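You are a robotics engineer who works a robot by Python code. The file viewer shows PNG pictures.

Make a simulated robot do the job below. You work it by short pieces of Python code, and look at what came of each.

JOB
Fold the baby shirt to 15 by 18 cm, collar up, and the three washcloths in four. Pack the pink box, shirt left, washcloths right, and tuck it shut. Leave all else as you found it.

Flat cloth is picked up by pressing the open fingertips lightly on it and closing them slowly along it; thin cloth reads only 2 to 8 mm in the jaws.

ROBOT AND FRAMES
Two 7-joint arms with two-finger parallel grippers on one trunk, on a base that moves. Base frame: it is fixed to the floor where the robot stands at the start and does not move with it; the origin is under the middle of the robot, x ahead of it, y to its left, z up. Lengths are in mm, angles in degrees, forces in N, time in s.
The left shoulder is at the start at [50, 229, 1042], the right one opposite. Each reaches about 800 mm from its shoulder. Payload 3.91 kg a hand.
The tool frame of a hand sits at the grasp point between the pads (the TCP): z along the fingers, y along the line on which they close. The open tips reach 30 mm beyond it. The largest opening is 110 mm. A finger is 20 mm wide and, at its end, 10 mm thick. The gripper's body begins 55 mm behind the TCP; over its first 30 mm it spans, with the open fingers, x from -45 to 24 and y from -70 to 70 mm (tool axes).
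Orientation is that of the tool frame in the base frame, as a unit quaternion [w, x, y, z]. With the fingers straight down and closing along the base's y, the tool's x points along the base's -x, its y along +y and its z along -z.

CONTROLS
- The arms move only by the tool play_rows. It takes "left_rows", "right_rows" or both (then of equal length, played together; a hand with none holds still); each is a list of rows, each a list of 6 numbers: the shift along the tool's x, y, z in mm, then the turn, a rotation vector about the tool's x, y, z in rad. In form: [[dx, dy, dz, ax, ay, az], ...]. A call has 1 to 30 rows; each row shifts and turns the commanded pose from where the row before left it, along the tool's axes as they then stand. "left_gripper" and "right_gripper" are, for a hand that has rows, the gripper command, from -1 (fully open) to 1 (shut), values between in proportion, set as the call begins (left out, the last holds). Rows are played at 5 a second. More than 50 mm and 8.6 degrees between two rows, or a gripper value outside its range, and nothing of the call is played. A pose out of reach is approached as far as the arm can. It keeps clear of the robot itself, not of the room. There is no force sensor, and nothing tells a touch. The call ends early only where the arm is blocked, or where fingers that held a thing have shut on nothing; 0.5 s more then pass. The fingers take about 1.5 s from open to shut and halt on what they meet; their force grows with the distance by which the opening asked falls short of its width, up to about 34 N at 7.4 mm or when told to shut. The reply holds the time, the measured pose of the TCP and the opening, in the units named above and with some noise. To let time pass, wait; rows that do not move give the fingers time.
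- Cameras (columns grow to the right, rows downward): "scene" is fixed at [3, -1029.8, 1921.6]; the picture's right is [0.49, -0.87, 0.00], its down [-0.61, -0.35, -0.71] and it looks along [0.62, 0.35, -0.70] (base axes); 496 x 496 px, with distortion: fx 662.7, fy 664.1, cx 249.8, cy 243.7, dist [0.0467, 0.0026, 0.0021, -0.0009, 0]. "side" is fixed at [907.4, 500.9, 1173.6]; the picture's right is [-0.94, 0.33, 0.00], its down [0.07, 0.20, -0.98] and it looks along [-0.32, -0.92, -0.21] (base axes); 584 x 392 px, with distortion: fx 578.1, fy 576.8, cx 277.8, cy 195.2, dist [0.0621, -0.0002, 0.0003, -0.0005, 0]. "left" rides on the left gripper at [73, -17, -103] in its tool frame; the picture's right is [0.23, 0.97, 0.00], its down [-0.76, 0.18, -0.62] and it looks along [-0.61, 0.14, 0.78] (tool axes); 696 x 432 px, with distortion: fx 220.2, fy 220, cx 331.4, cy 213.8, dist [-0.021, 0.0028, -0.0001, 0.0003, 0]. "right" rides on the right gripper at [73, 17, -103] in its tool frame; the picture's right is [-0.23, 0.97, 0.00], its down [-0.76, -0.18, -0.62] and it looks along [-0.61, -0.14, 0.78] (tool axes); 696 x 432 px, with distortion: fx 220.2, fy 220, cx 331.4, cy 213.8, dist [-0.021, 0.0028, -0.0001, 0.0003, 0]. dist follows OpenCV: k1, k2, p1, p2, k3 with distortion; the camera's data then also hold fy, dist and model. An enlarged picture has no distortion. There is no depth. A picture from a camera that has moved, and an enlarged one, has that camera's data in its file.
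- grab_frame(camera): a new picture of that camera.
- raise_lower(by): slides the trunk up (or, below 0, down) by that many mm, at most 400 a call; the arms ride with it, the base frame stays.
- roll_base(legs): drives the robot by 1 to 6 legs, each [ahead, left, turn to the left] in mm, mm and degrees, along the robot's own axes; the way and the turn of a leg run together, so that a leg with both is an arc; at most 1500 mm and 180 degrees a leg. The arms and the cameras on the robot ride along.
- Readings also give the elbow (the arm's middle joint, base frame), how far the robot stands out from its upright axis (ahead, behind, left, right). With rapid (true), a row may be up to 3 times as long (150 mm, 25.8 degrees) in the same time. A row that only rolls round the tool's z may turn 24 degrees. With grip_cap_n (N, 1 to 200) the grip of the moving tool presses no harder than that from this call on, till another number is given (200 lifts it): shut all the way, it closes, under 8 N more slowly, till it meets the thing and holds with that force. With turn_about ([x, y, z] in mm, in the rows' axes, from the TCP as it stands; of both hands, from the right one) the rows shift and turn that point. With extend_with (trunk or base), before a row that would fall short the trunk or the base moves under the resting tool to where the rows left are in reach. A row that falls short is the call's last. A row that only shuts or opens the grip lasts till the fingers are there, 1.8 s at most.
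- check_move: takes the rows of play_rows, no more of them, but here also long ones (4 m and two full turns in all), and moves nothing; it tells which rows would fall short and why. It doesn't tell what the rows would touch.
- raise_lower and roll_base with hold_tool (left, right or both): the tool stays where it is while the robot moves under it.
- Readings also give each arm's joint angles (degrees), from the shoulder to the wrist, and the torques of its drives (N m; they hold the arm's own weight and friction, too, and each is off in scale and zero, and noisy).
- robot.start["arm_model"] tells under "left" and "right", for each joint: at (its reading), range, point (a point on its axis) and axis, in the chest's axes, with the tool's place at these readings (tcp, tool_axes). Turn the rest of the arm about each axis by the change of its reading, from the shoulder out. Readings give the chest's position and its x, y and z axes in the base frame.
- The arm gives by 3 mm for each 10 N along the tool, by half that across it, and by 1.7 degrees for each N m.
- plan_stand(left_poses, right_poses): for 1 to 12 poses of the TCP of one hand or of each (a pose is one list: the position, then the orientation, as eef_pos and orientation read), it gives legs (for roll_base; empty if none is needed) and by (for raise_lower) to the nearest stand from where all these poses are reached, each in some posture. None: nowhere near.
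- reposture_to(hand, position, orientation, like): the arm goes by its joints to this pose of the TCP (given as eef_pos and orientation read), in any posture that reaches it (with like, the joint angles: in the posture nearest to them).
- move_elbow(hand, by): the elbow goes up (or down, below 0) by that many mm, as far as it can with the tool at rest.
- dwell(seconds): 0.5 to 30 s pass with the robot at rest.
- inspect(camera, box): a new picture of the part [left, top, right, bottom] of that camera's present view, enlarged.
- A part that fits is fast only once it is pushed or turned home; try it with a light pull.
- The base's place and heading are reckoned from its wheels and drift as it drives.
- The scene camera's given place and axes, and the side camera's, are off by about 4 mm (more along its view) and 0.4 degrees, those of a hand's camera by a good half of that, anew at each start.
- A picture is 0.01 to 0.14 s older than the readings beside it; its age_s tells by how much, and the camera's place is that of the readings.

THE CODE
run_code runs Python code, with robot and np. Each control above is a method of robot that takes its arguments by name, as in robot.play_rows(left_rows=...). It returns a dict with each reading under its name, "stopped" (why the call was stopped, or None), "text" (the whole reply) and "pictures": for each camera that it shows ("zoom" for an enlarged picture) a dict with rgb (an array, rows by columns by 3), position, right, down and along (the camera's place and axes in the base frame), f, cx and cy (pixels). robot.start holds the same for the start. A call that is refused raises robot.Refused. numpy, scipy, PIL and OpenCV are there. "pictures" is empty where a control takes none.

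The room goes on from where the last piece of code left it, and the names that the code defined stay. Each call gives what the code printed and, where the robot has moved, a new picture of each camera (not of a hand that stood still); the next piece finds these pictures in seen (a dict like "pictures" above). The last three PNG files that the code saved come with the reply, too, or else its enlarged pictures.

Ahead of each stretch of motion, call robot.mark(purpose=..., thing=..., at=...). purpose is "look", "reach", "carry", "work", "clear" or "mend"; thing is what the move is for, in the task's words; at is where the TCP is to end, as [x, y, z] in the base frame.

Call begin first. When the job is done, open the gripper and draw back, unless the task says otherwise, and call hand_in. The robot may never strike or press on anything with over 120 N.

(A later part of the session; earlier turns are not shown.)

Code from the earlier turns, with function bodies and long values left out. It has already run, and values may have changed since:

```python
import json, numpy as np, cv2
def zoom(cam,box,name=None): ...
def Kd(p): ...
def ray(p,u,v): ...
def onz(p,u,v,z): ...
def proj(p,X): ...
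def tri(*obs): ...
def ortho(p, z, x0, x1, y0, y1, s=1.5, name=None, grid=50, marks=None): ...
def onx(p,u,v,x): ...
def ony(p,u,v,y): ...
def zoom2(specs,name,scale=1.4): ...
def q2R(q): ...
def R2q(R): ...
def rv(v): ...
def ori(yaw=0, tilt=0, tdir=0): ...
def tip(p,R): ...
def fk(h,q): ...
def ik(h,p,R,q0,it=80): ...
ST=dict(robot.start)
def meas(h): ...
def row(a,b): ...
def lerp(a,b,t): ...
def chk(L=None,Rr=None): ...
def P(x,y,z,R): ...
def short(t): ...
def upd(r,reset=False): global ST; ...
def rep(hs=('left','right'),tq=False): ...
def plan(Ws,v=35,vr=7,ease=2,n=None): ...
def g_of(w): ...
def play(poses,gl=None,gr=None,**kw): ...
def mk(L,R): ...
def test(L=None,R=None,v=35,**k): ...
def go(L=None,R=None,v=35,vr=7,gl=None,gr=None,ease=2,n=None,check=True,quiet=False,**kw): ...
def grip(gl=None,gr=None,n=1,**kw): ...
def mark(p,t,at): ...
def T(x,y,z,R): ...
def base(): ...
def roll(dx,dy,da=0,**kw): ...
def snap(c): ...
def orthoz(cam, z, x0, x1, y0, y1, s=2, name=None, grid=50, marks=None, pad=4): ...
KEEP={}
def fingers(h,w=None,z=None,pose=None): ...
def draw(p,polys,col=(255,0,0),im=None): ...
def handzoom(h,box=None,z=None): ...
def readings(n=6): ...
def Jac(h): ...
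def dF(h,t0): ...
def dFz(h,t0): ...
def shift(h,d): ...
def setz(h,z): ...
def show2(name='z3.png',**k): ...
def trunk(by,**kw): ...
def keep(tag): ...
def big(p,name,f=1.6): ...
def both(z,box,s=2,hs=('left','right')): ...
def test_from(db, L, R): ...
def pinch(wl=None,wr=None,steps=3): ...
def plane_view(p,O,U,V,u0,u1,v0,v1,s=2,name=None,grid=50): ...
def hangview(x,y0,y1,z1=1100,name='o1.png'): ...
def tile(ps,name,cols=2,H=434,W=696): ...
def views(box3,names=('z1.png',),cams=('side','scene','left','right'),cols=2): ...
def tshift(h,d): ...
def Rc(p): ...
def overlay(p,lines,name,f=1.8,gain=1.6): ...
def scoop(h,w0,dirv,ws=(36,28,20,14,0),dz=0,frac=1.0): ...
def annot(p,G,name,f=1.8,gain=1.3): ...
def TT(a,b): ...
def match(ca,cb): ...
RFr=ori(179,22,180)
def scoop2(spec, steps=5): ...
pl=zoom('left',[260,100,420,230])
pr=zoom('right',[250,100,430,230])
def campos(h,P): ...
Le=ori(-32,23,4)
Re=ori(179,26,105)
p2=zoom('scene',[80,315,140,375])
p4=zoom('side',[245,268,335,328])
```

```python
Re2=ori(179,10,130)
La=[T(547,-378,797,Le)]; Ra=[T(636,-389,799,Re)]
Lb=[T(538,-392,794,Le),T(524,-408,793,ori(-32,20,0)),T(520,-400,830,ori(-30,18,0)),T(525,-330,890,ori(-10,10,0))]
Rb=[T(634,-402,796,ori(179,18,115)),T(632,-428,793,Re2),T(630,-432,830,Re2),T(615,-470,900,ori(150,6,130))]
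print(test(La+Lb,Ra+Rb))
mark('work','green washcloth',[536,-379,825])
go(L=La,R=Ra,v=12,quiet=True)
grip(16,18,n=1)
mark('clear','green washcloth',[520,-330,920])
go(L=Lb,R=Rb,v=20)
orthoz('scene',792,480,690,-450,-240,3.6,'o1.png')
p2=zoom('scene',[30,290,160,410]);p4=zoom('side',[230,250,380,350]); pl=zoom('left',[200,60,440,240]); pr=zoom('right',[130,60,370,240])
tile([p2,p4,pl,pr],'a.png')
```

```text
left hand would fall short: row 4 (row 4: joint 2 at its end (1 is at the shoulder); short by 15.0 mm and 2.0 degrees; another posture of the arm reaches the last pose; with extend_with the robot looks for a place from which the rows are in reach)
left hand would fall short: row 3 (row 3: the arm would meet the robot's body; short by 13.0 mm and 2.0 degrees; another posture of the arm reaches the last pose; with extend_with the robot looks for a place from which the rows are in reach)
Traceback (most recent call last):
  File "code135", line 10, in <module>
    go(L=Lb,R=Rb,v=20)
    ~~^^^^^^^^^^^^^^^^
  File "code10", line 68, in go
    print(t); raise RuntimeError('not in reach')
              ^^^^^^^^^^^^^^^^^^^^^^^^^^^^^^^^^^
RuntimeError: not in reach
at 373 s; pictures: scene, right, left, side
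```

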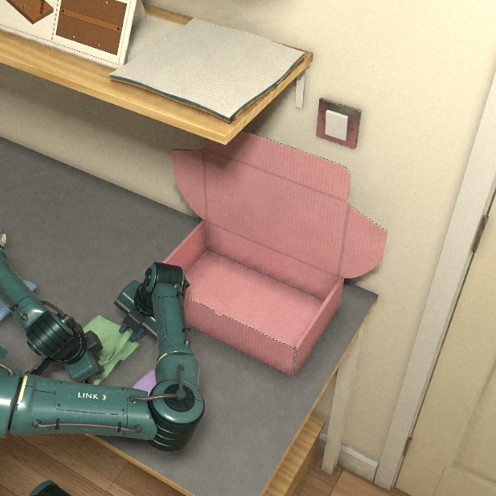

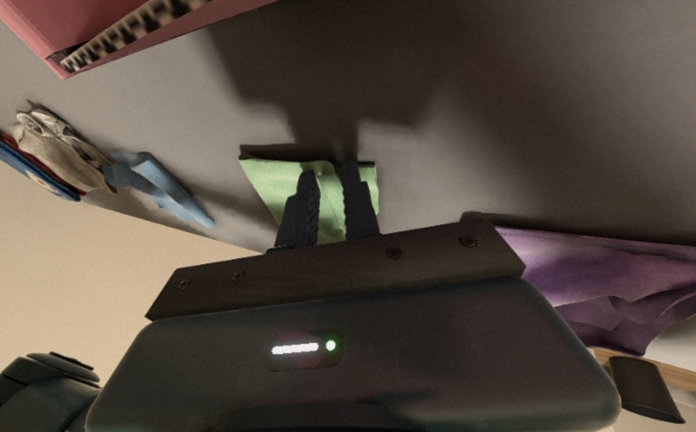

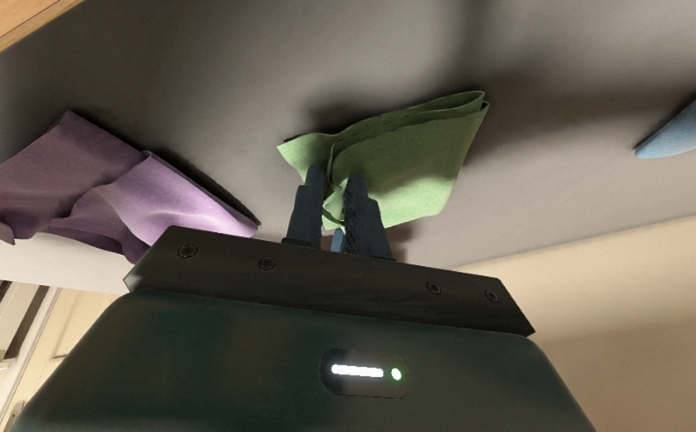

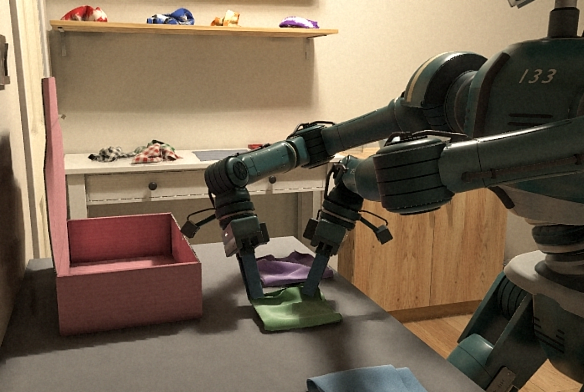

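```python
for o1,o2 in [(ori(-32,21,-12),ori(-32,20,-32)),(ori(-32,20,-20),ori(-32,20,-50))]:
    Lb=[T(538,-392,795,o1),T(524,-410,794,o2),T(520,-404,830,o2),T(525,-330,890,ori(-10,10,0))]
    t=test(Lb,Rb,v=20); print(t[:150])
    if 'every row' in t: break
go(L=Lb,R=Rb,v=20)
orthoz('scene',792,480,690,-450,-240,3.6,'o1.png')
p2=zoom('scene',[30,290,160,410]);p4=zoom('side',[230,250,380,350]); pl=zoom('left',[200,60,440,240]); pr=zoom('right',[130,60,370,240])
tile([p2,p4,pl,pr],'a.png')
```

```text
every row is in reach
left t 376.0 tcp [ 518.3 -329.3  920. ] tip [ 523.6 -329.5  890.5] err [-1.5  0.7  0.5] 0.4 w 15.7 elb [ 548.  -36. 1077.] q [ 81 -10 -86  97  72 -99  95] 
right t 376.0 tcp [ 617.1 -473.5  928. ] tip [ 615.2 -470.9  898.2] err [ 0.1 -1.1 -1.8] 0.5 w 18.0 elb [ 408. -690. 1077.] q [  70   64  -67  111   90  -97 -103]
at 376 s; pictures: scene, right, left, side, o1.png, a.png
```

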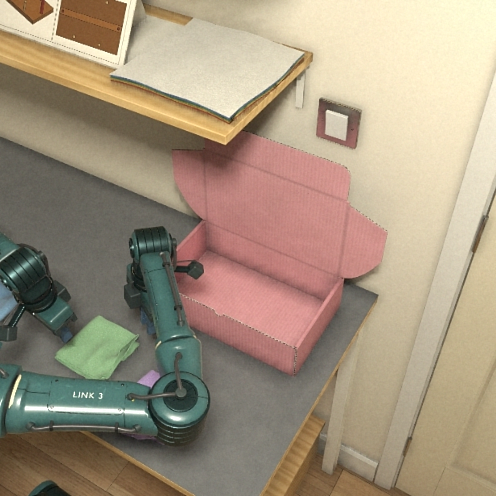

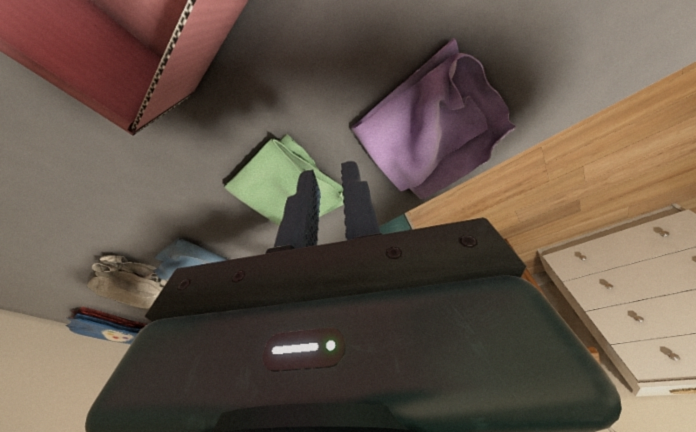

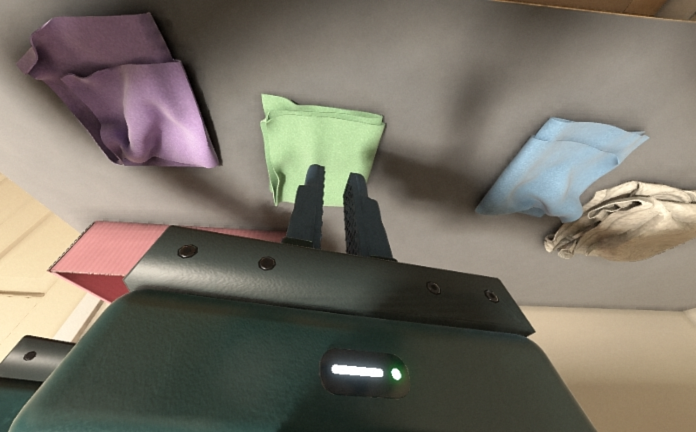

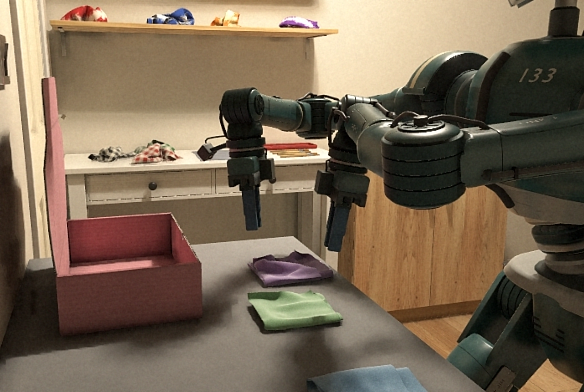

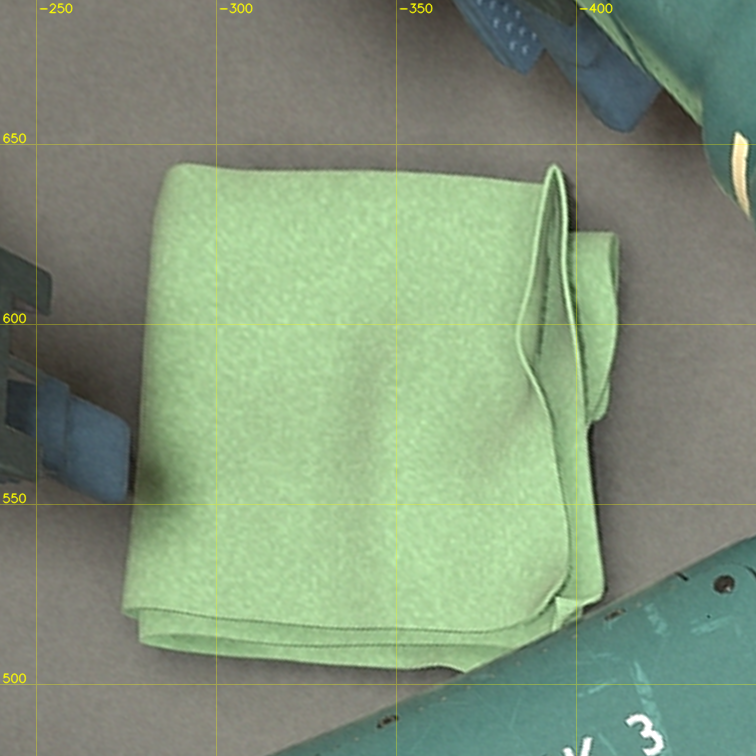

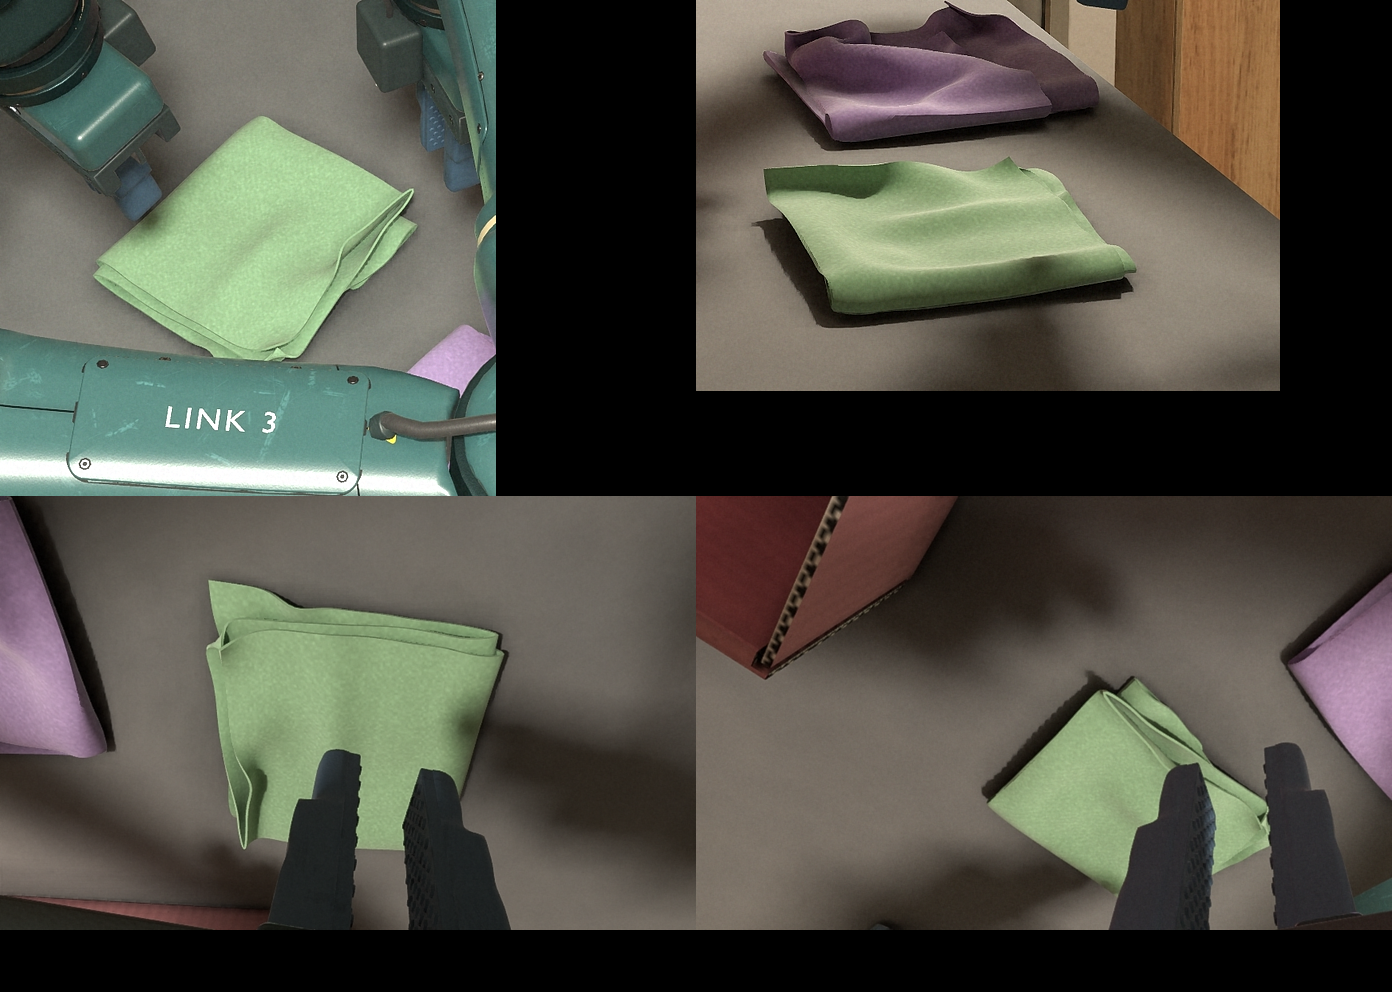

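```python
keep('green_done')
pr=zoom('right',[340,30,530,210]); pl=zoom('left',[5,0,230,180]); p4=zoom('side',[240,240,340,296])
KEEP['purple3']=(pr,pl,p4)
overlay(pr,[],'a.png',f=1.7,gain=1.5); overlay(pl,[],'b.png',f=1.7,gain=1.6)
orthoz('right',793,430,630,-630,-430,4,'c.png')
```

```text
at 376 s; pictures: a.png, b.png, c.png
```

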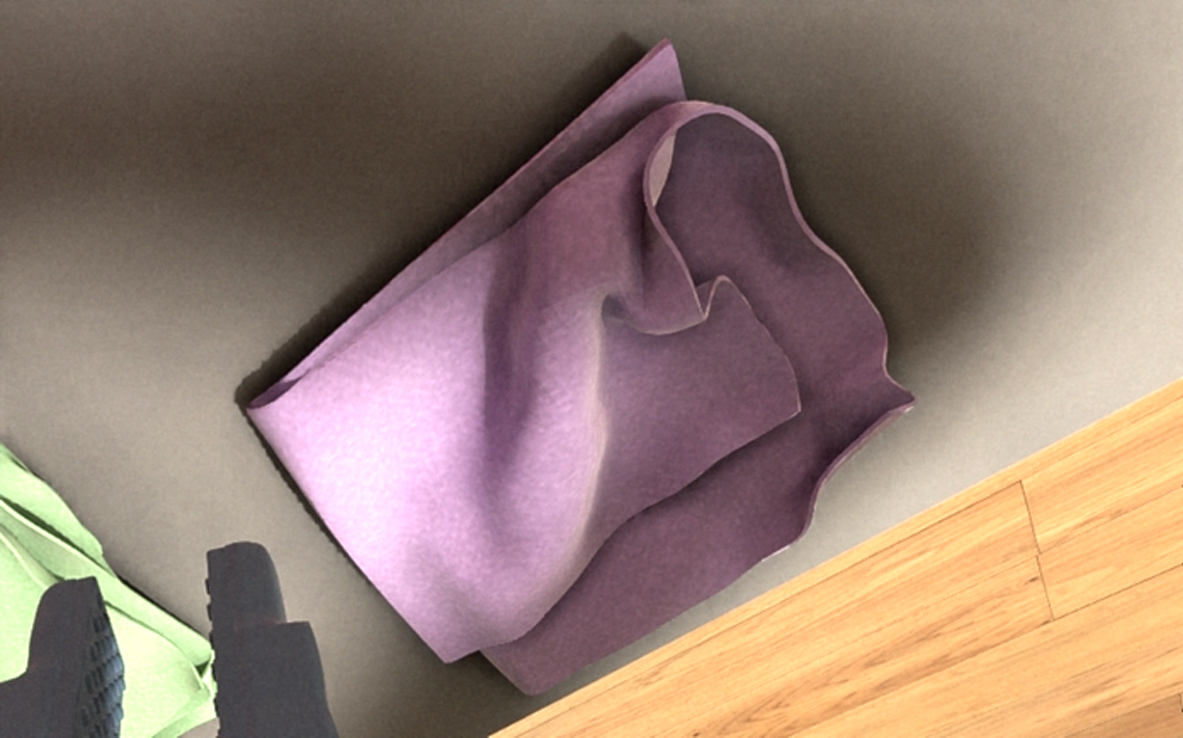

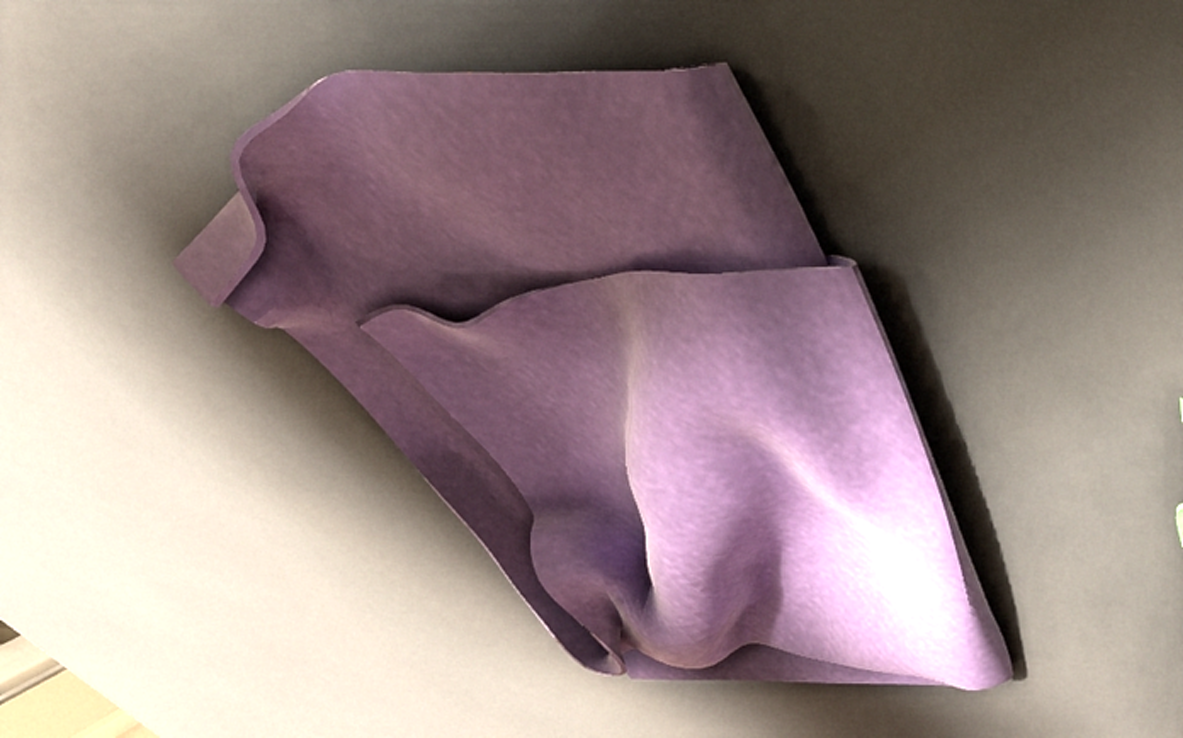

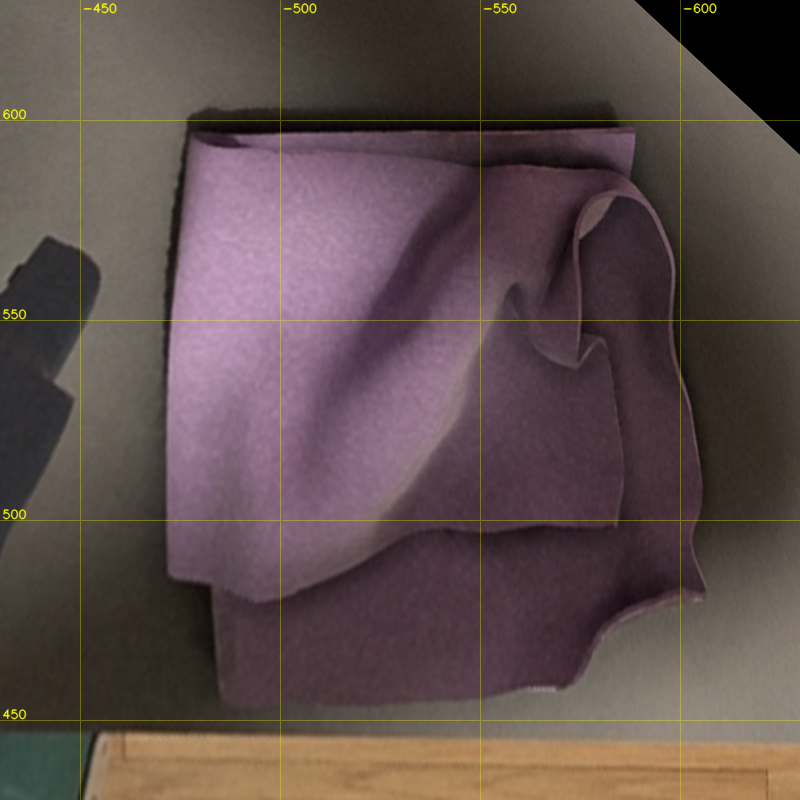

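```python
RS=ori(16); LS=ori(0)
mark('reach','purple washcloth',[522,-563,840])
go(L=[T(590,-80,905,LS),T(655,150,885,LS)],R=[T(560,-530,880,ori(80)),T(523,-562,812,RS)],gl=56,vr=10,v=38)
orthoz('right',793,430,630,-630,-430,4,'o2.png')
orthoz('left',800,560,780,-10,230,3.6,'o1.png')
```

```text
left t 380.0 tcp [653.9 150.3 914.1] tip [653.9 150.3 884.1] err [-1.1  0.3 -0.9] 0.3 w 55.7 elb [ 397.  306. 1085.] q [ 75  63 -74 100  84 -94  35] 
right t 380.0 tcp [ 522.7 -562.8  839.4] tip [ 522.6 -562.7  809.4] err [-0.3 -0.8 -2.6] 0.5 w 18.0 elb [ 287. -732. 1107.] q [ 52  88 -70 125  78 -76  23]
at 380 s; pictures: scene, right, left, side, o2.png, o1.png
```

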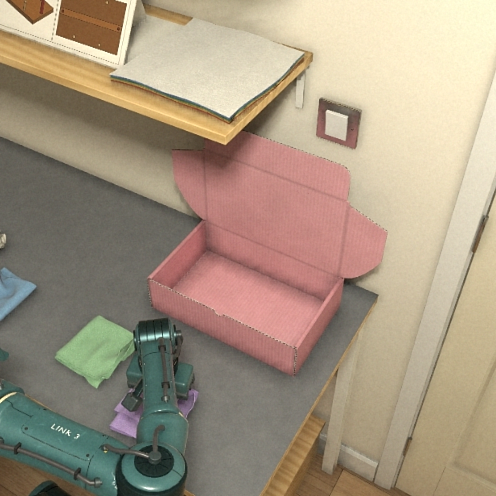

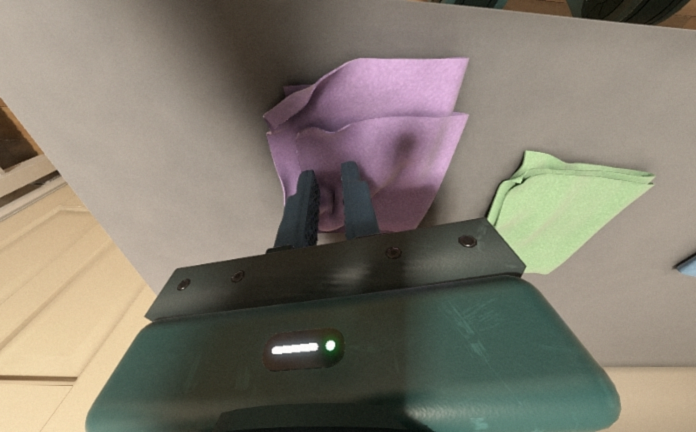

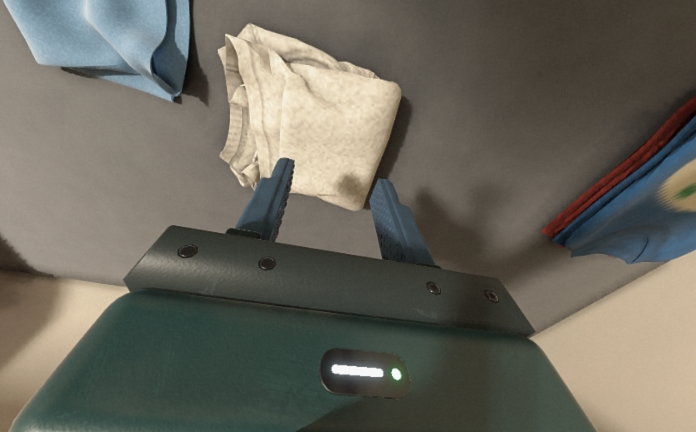

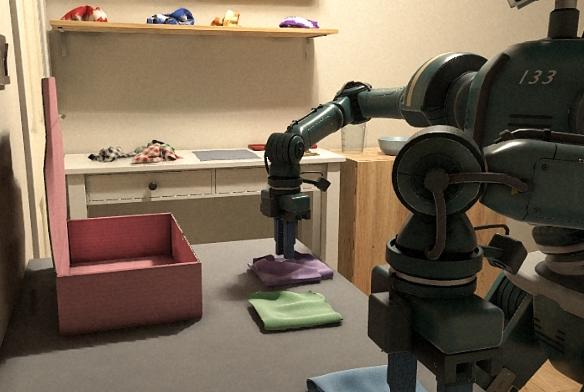

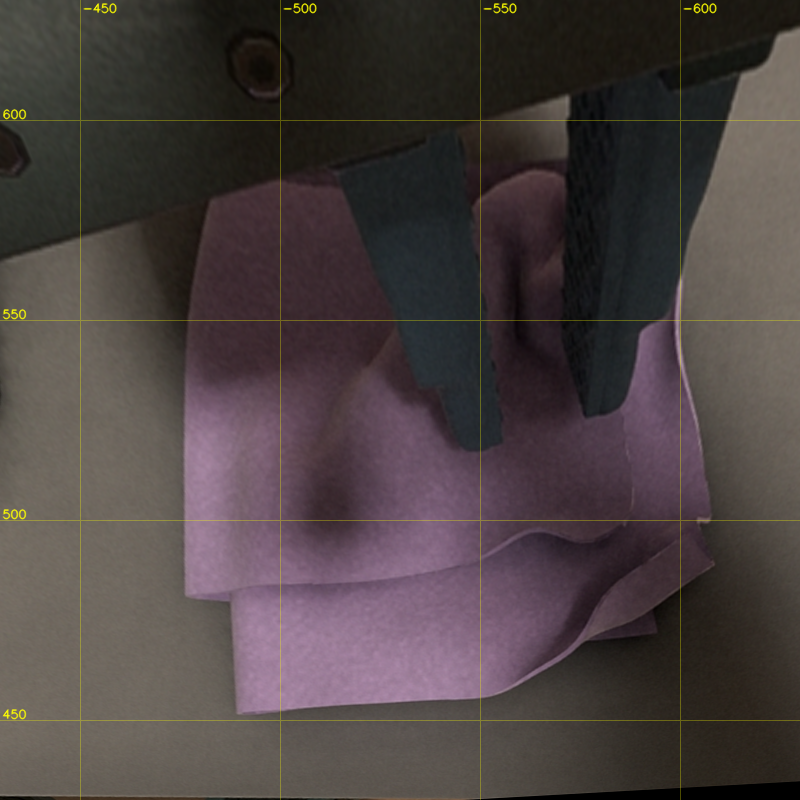

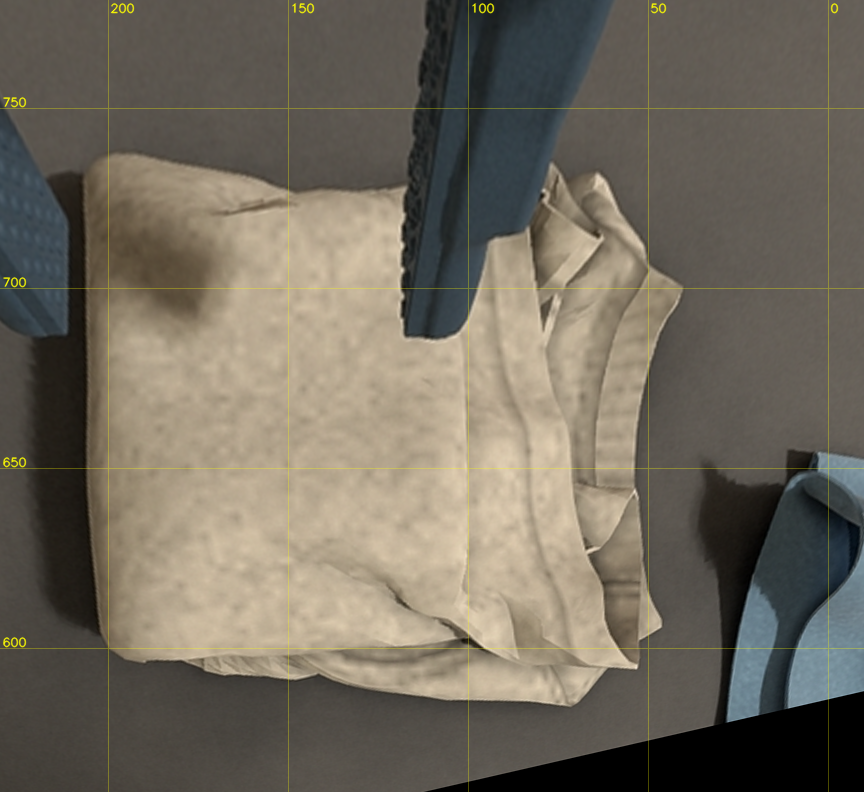

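```python
mark('work','purple washcloth',[498,-570,820])
go(R=[T(523,-562,791.5,RS)],v=12)
go(R=[T(499,-569,791.5,RS),T(499,-569,805,RS),T(505,-545,850,ori(8))],v=12)
orthoz('right',793,430,630,-630,-430,4,'o2.png')
p4=zoom('side',[240,240,340,296]); p2=zoom('scene',[100,360,210,460]); tile([p4,p2],'a.png')
```

```text
right t 380.8 tcp [ 522.4 -562.2  818.3] tip [ 522.3 -562.1  788.3] err [-0.6 -0.2 -3.2] 0.4 w 18.0 elb [ 292. -731. 1101.] q [ 50  87 -72 124  76 -73  24] 
right t 383.3 tcp [ 504.4 -545.3  878.1] tip [ 504.4 -545.2  848.1] err [-0.6 -0.3 -1.9] 0.4 w 18.0 elb [ 275. -733. 1119.] q [ 54  91 -66 133  82 -81  35]
at 383 s; pictures: scene, right, side, o2.png, a.png
```

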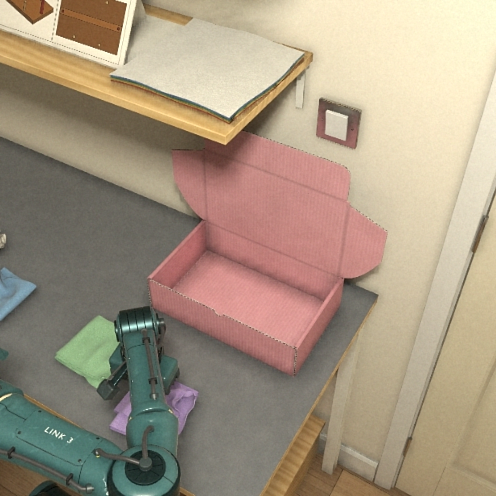

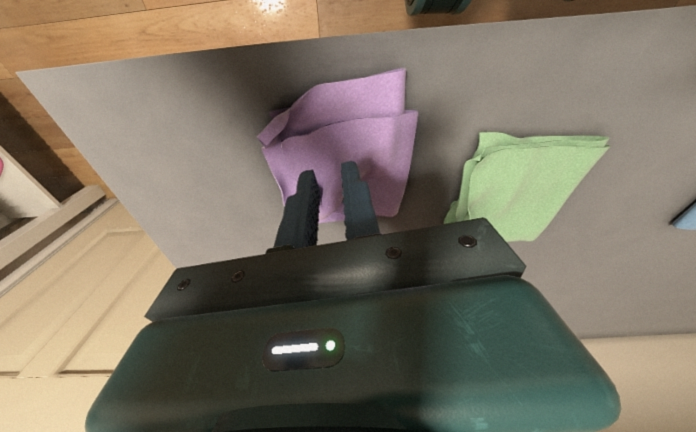

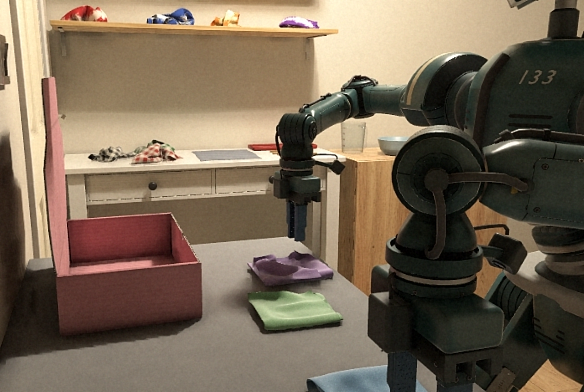

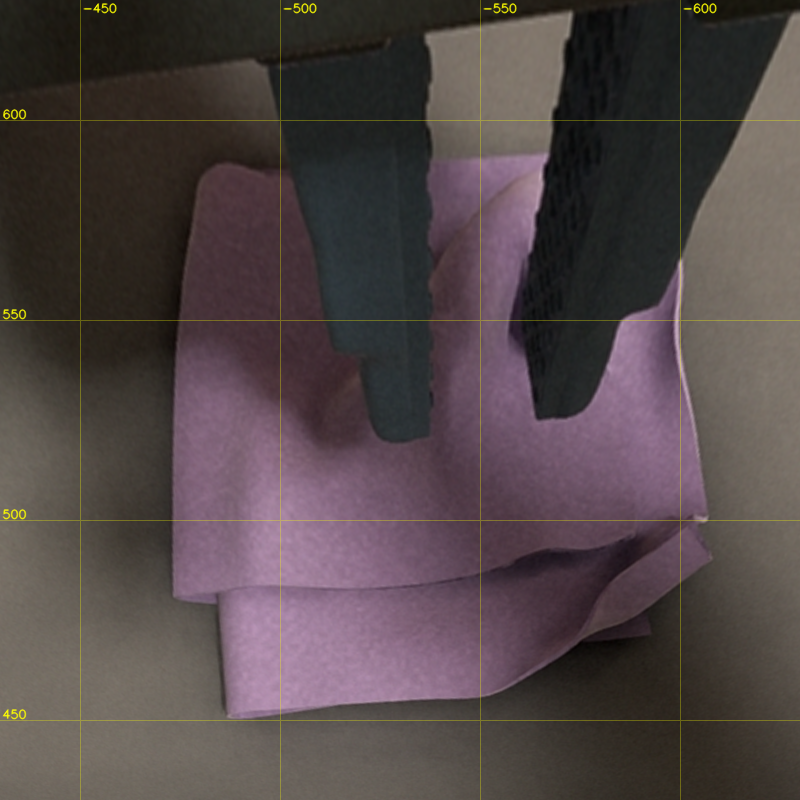

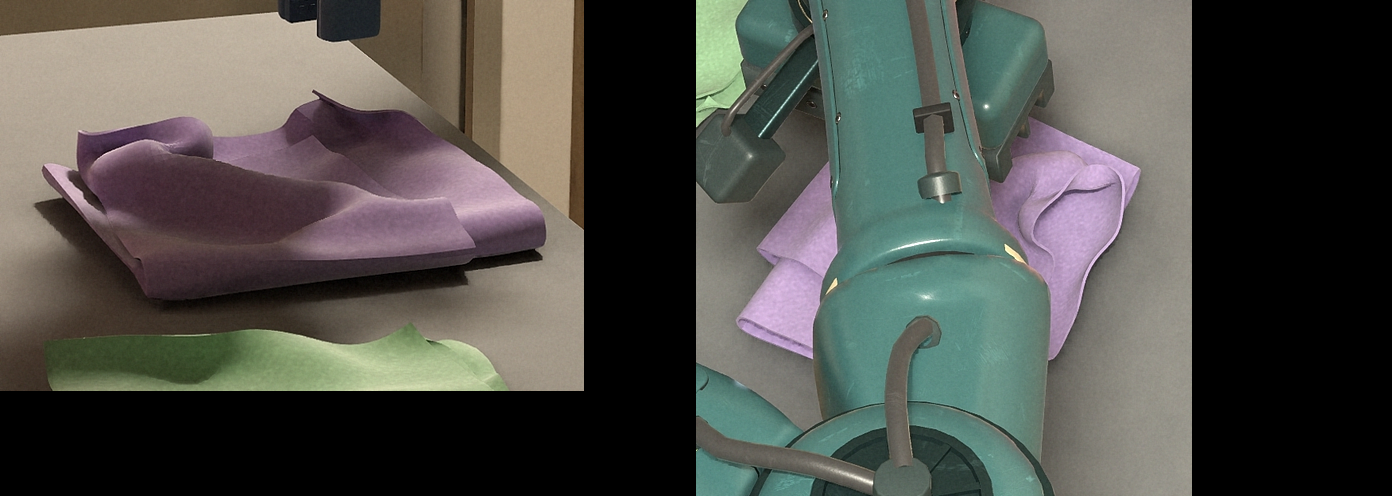

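```python
LS2=ori(0,12,-90)
pl0=zoom('left',[200,10,420,220])
mark('reach','baby shirt',[662,193,860])
go(L=[T(660,182,850,LS2),T(662,187,828,LS2)],gl=46,v=25)
pl=zoom('left',[170,0,450,240]); KEEP['shirt_pre']=(pl0,pl)
tile([pl0,pl],'a.png')
orthoz('left',800,560,780,-10,230,3.6,'o1.png')
```

```text
left t 384.6 tcp [661.7 193.8 856.6] tip [661.8 187.5 827.3] err [-0.3  0.6 -0.7] 0.2 w 45.6 elb [ 373.  315. 1073.] q [ 67  67 -74  89  93 -80  18]
at 385 s; pictures: scene, left, side, a.png, o1.png
```

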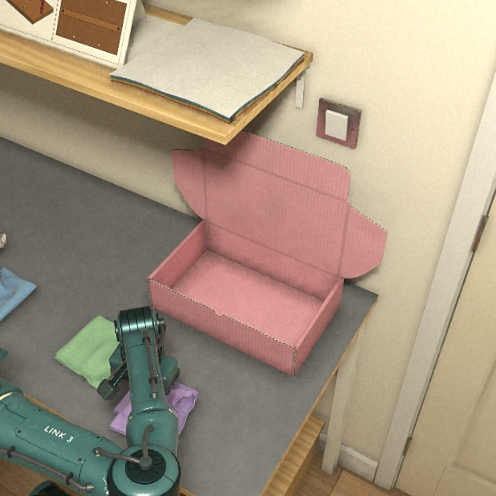

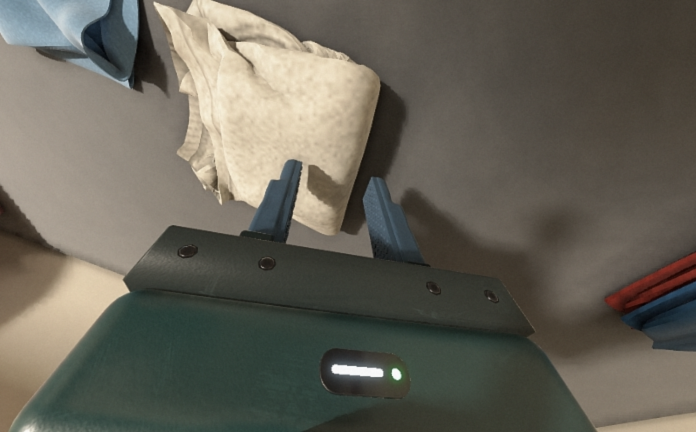

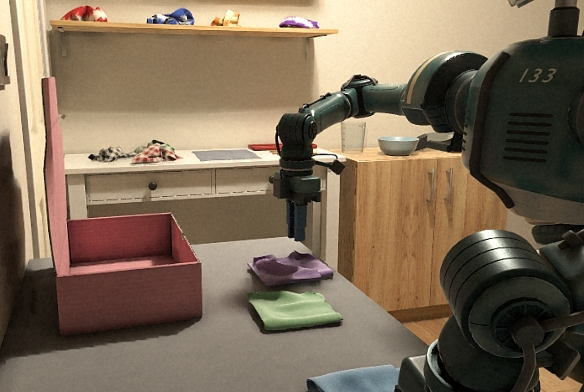

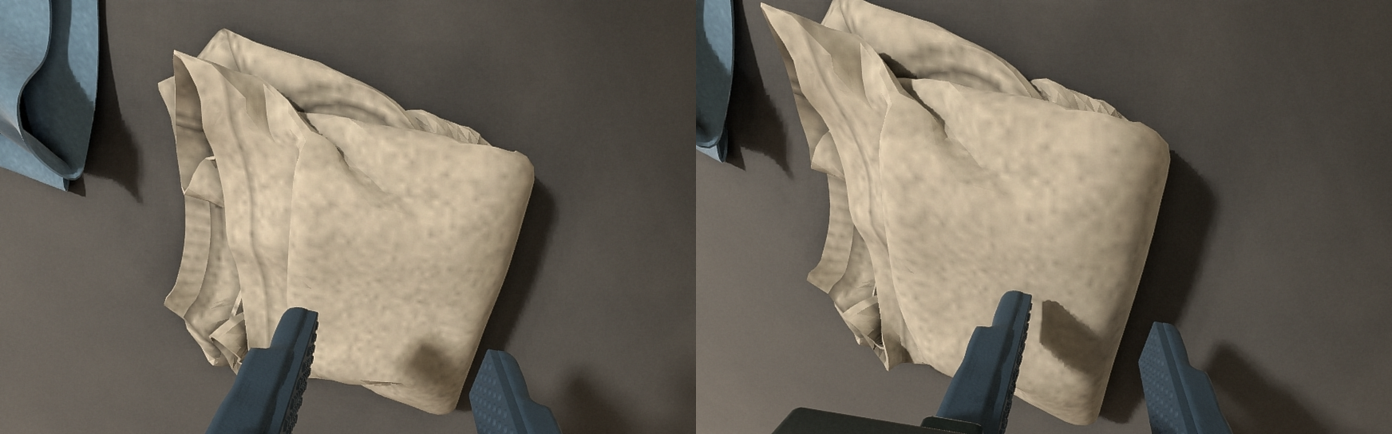

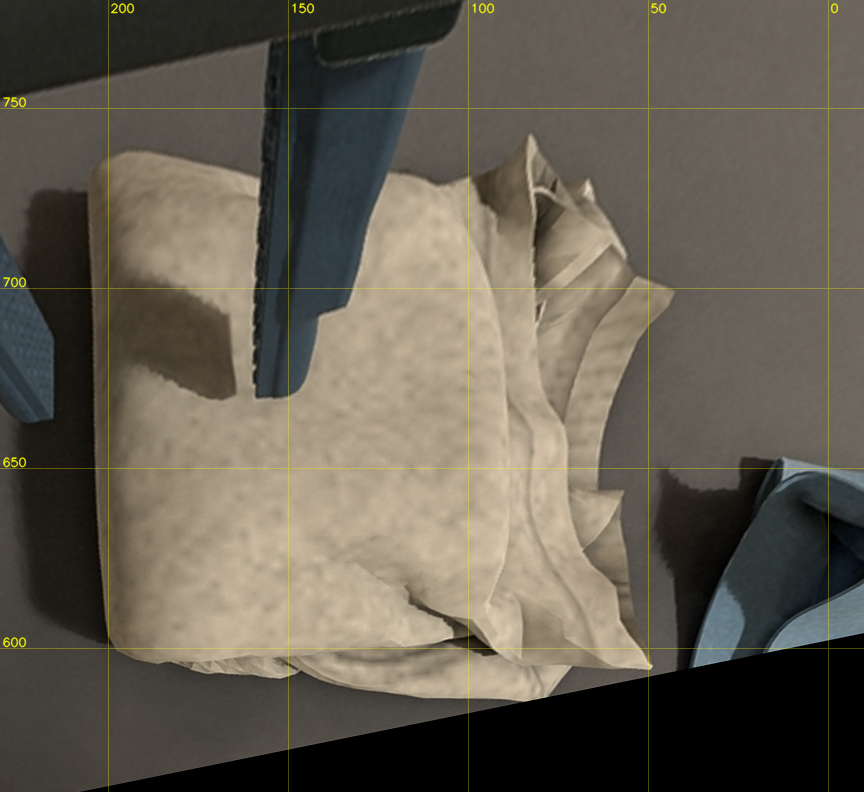

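```python
LS3=ori(0,9,-90)
mark('reach','baby shirt',[662,188,815])
go(L=[T(662,184,806,LS3),T(662,183,785.5,LS3)],gl=54,v=14)
mark('work','baby shirt',[662,188,815])
scoop2({'left':(54,(0,-1),0.0)},steps=5)
rep(['left'])
mark('carry','baby shirt',[662,180,865])
go(L=[T(662,176,835,ori(0,6,-90))],v=14)
pl=zoom('left',[150,0,480,260]); big(pl,'a.png',1.5)
```

```text
left t 385.9 tcp [661.7 187.7 815.9] tip [661.7 182.9 786.3] err [-0.3  0.   0.8] 0.2 w 53.8 elb [ 381.  309. 1060.] q [ 64  65 -76  88  88 -77  20] 
left t 391.4 tcp [660.9 187.8 816. ] tip [661.  182.9 786.4] err [-1.1  0.1  0.9] 0.5 w 6.0 elb [ 380.  310. 1060.] q [ 64  65 -76  88  88 -76  20] 
left t 393.9 tcp [661.7 178.8 865. ] tip [661.8 175.6 835.2] err [-0.3 -0.3  0.2] 0.1 w 5.9 elb [ 383.  311. 1073.] q [ 68  66 -74  93  86 -84  25]
at 394 s; pictures: scene, left, side, a.png
```

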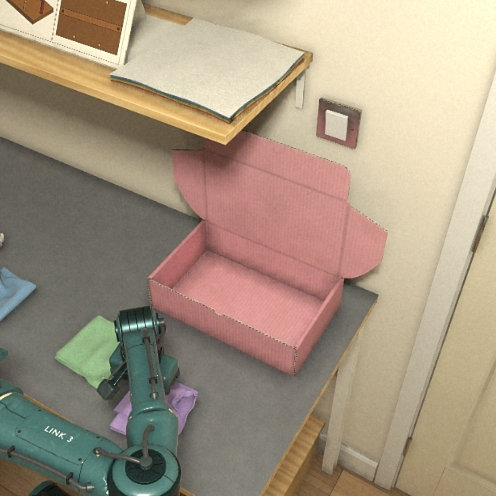

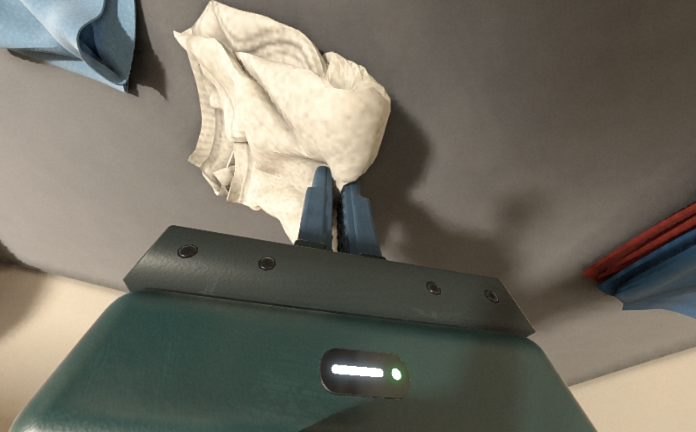

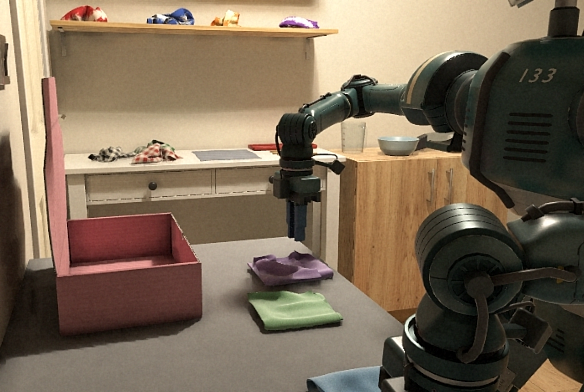

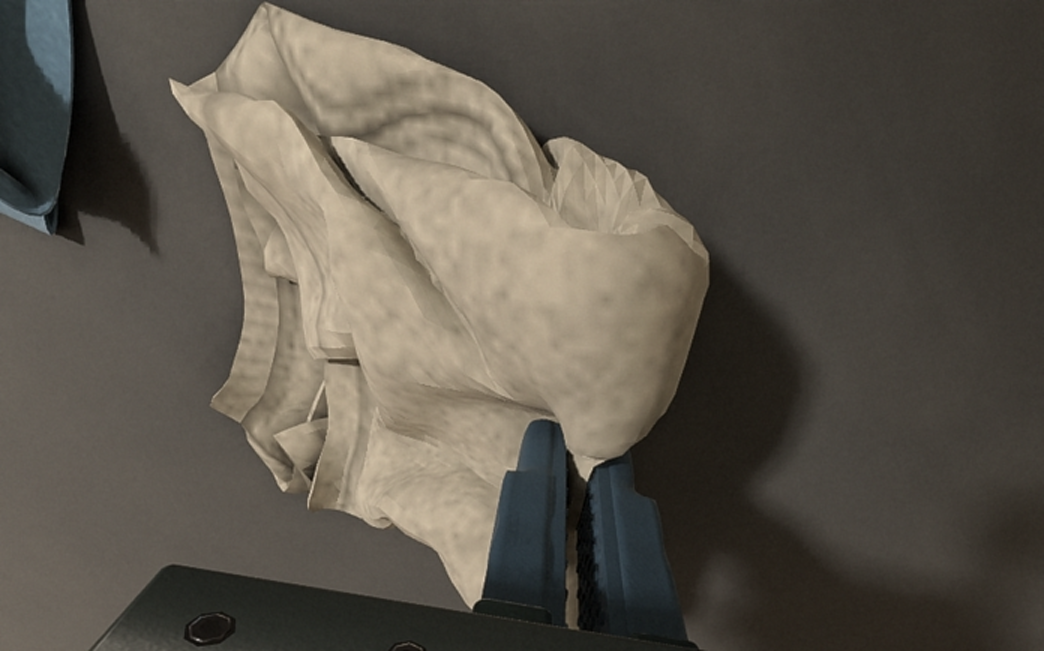

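```python
mark('carry','baby shirt',[620,-70,1040])
go(L=[T(662,140,890,ori(0,3,-90)),T(658,95,945,ori(0)),T(645,30,1000,ori(-15)),T(620,-70,1010,ori(-42))],v=26)
p4=zoom('side',[270,170,470,370]); pl=zoom('left',[200,40,480,260]); pc=zoom('scene',[0,150,110,300])
tile([p4,pl,pc],'a.png')
overlay(p4,[],'b.png',f=1.8,gain=1.4)
```

```text
left t 397.4 tcp [ 618.   -70.8 1039.5] tip [ 618.1  -70.8 1009.5] err [-2.  -0.8 -0.5] 0.2 w 5.7 elb [ 507.  201. 1166.] q [  99   35  -81  106  101 -102   30]
at 399 s; pictures: scene, left, side, a.png, b.png
```

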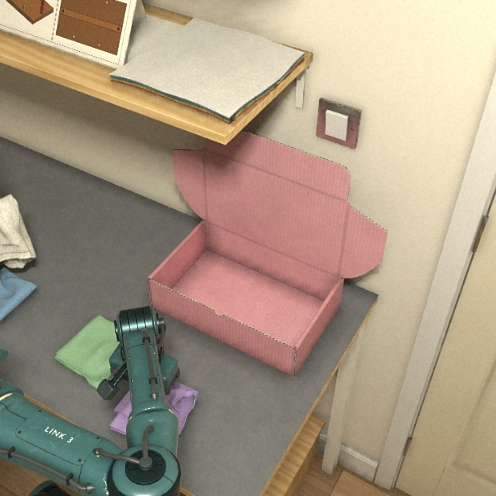

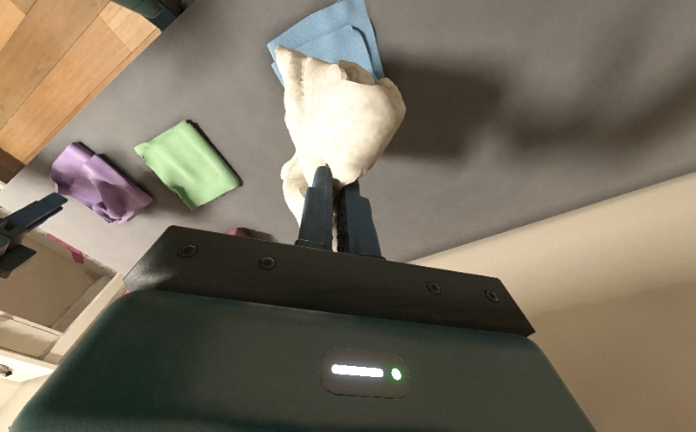

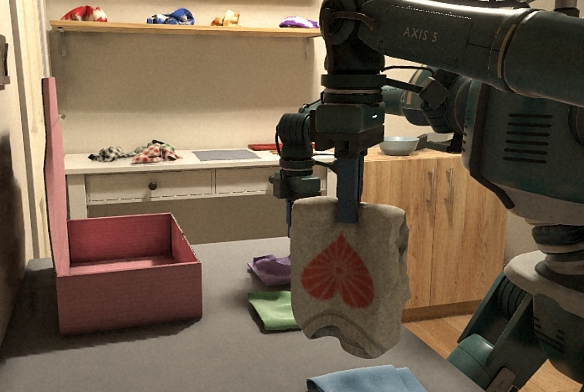

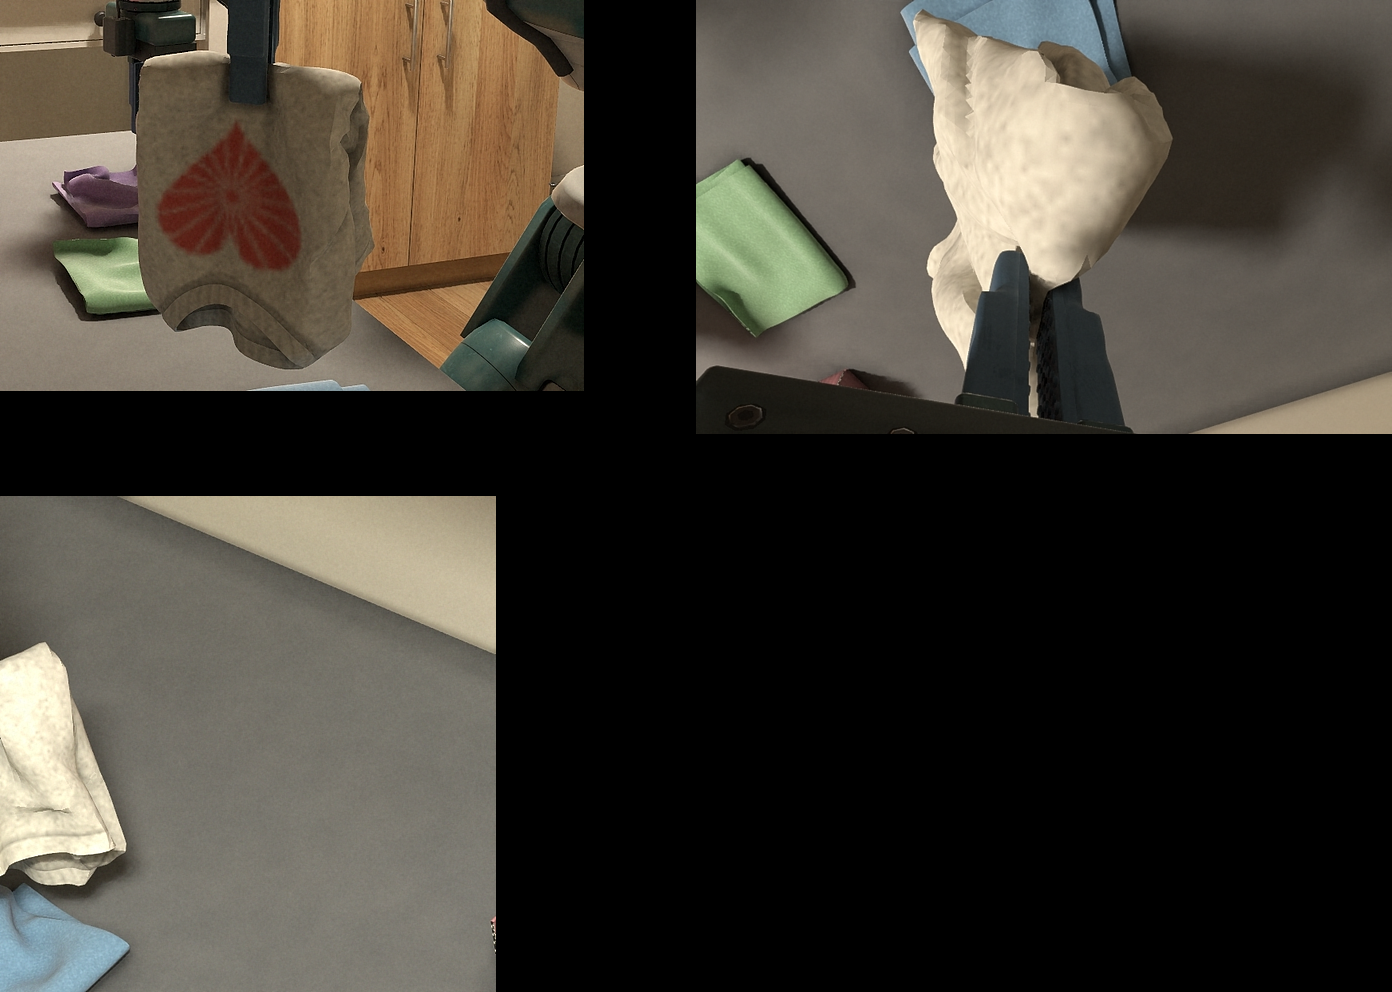

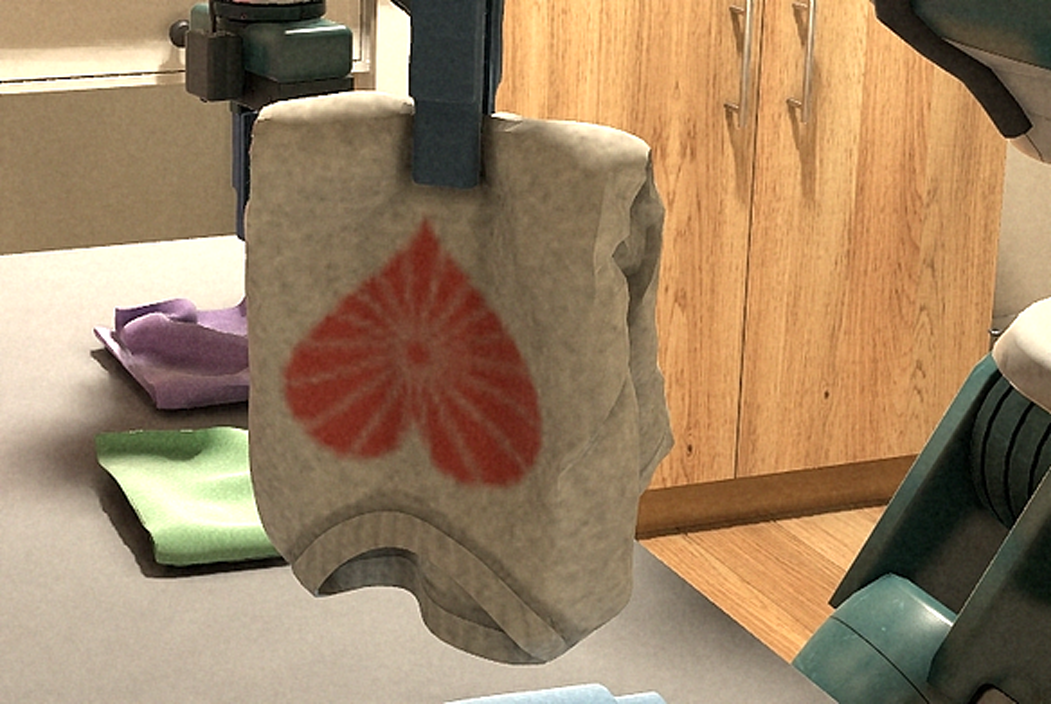

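```python
U=np.array([0.743,-0.669,0]); N=np.array([0.669,0.743,0])
plane_view(p4,np.array([618,-71,0])+12*N,U,[0,0,1],120,-120,1060,800,3.2,'a.png',grid=20)
pb=zoom('scene',[140,120,400,385]); big(pb,'b.png',2); KEEP['box2']=pb
print(base(), ST['stands out'], ST['chest position'], ST['trunk travel left (down, up)'])
```

```text
[ 200.6 -195.9    0.6] [470.0, 300.0, 450.0, 600.0] [202.6, -195.0, 1120.2] [-341.0, 162.0]
at 399 s; pictures: a.png, b.png
```

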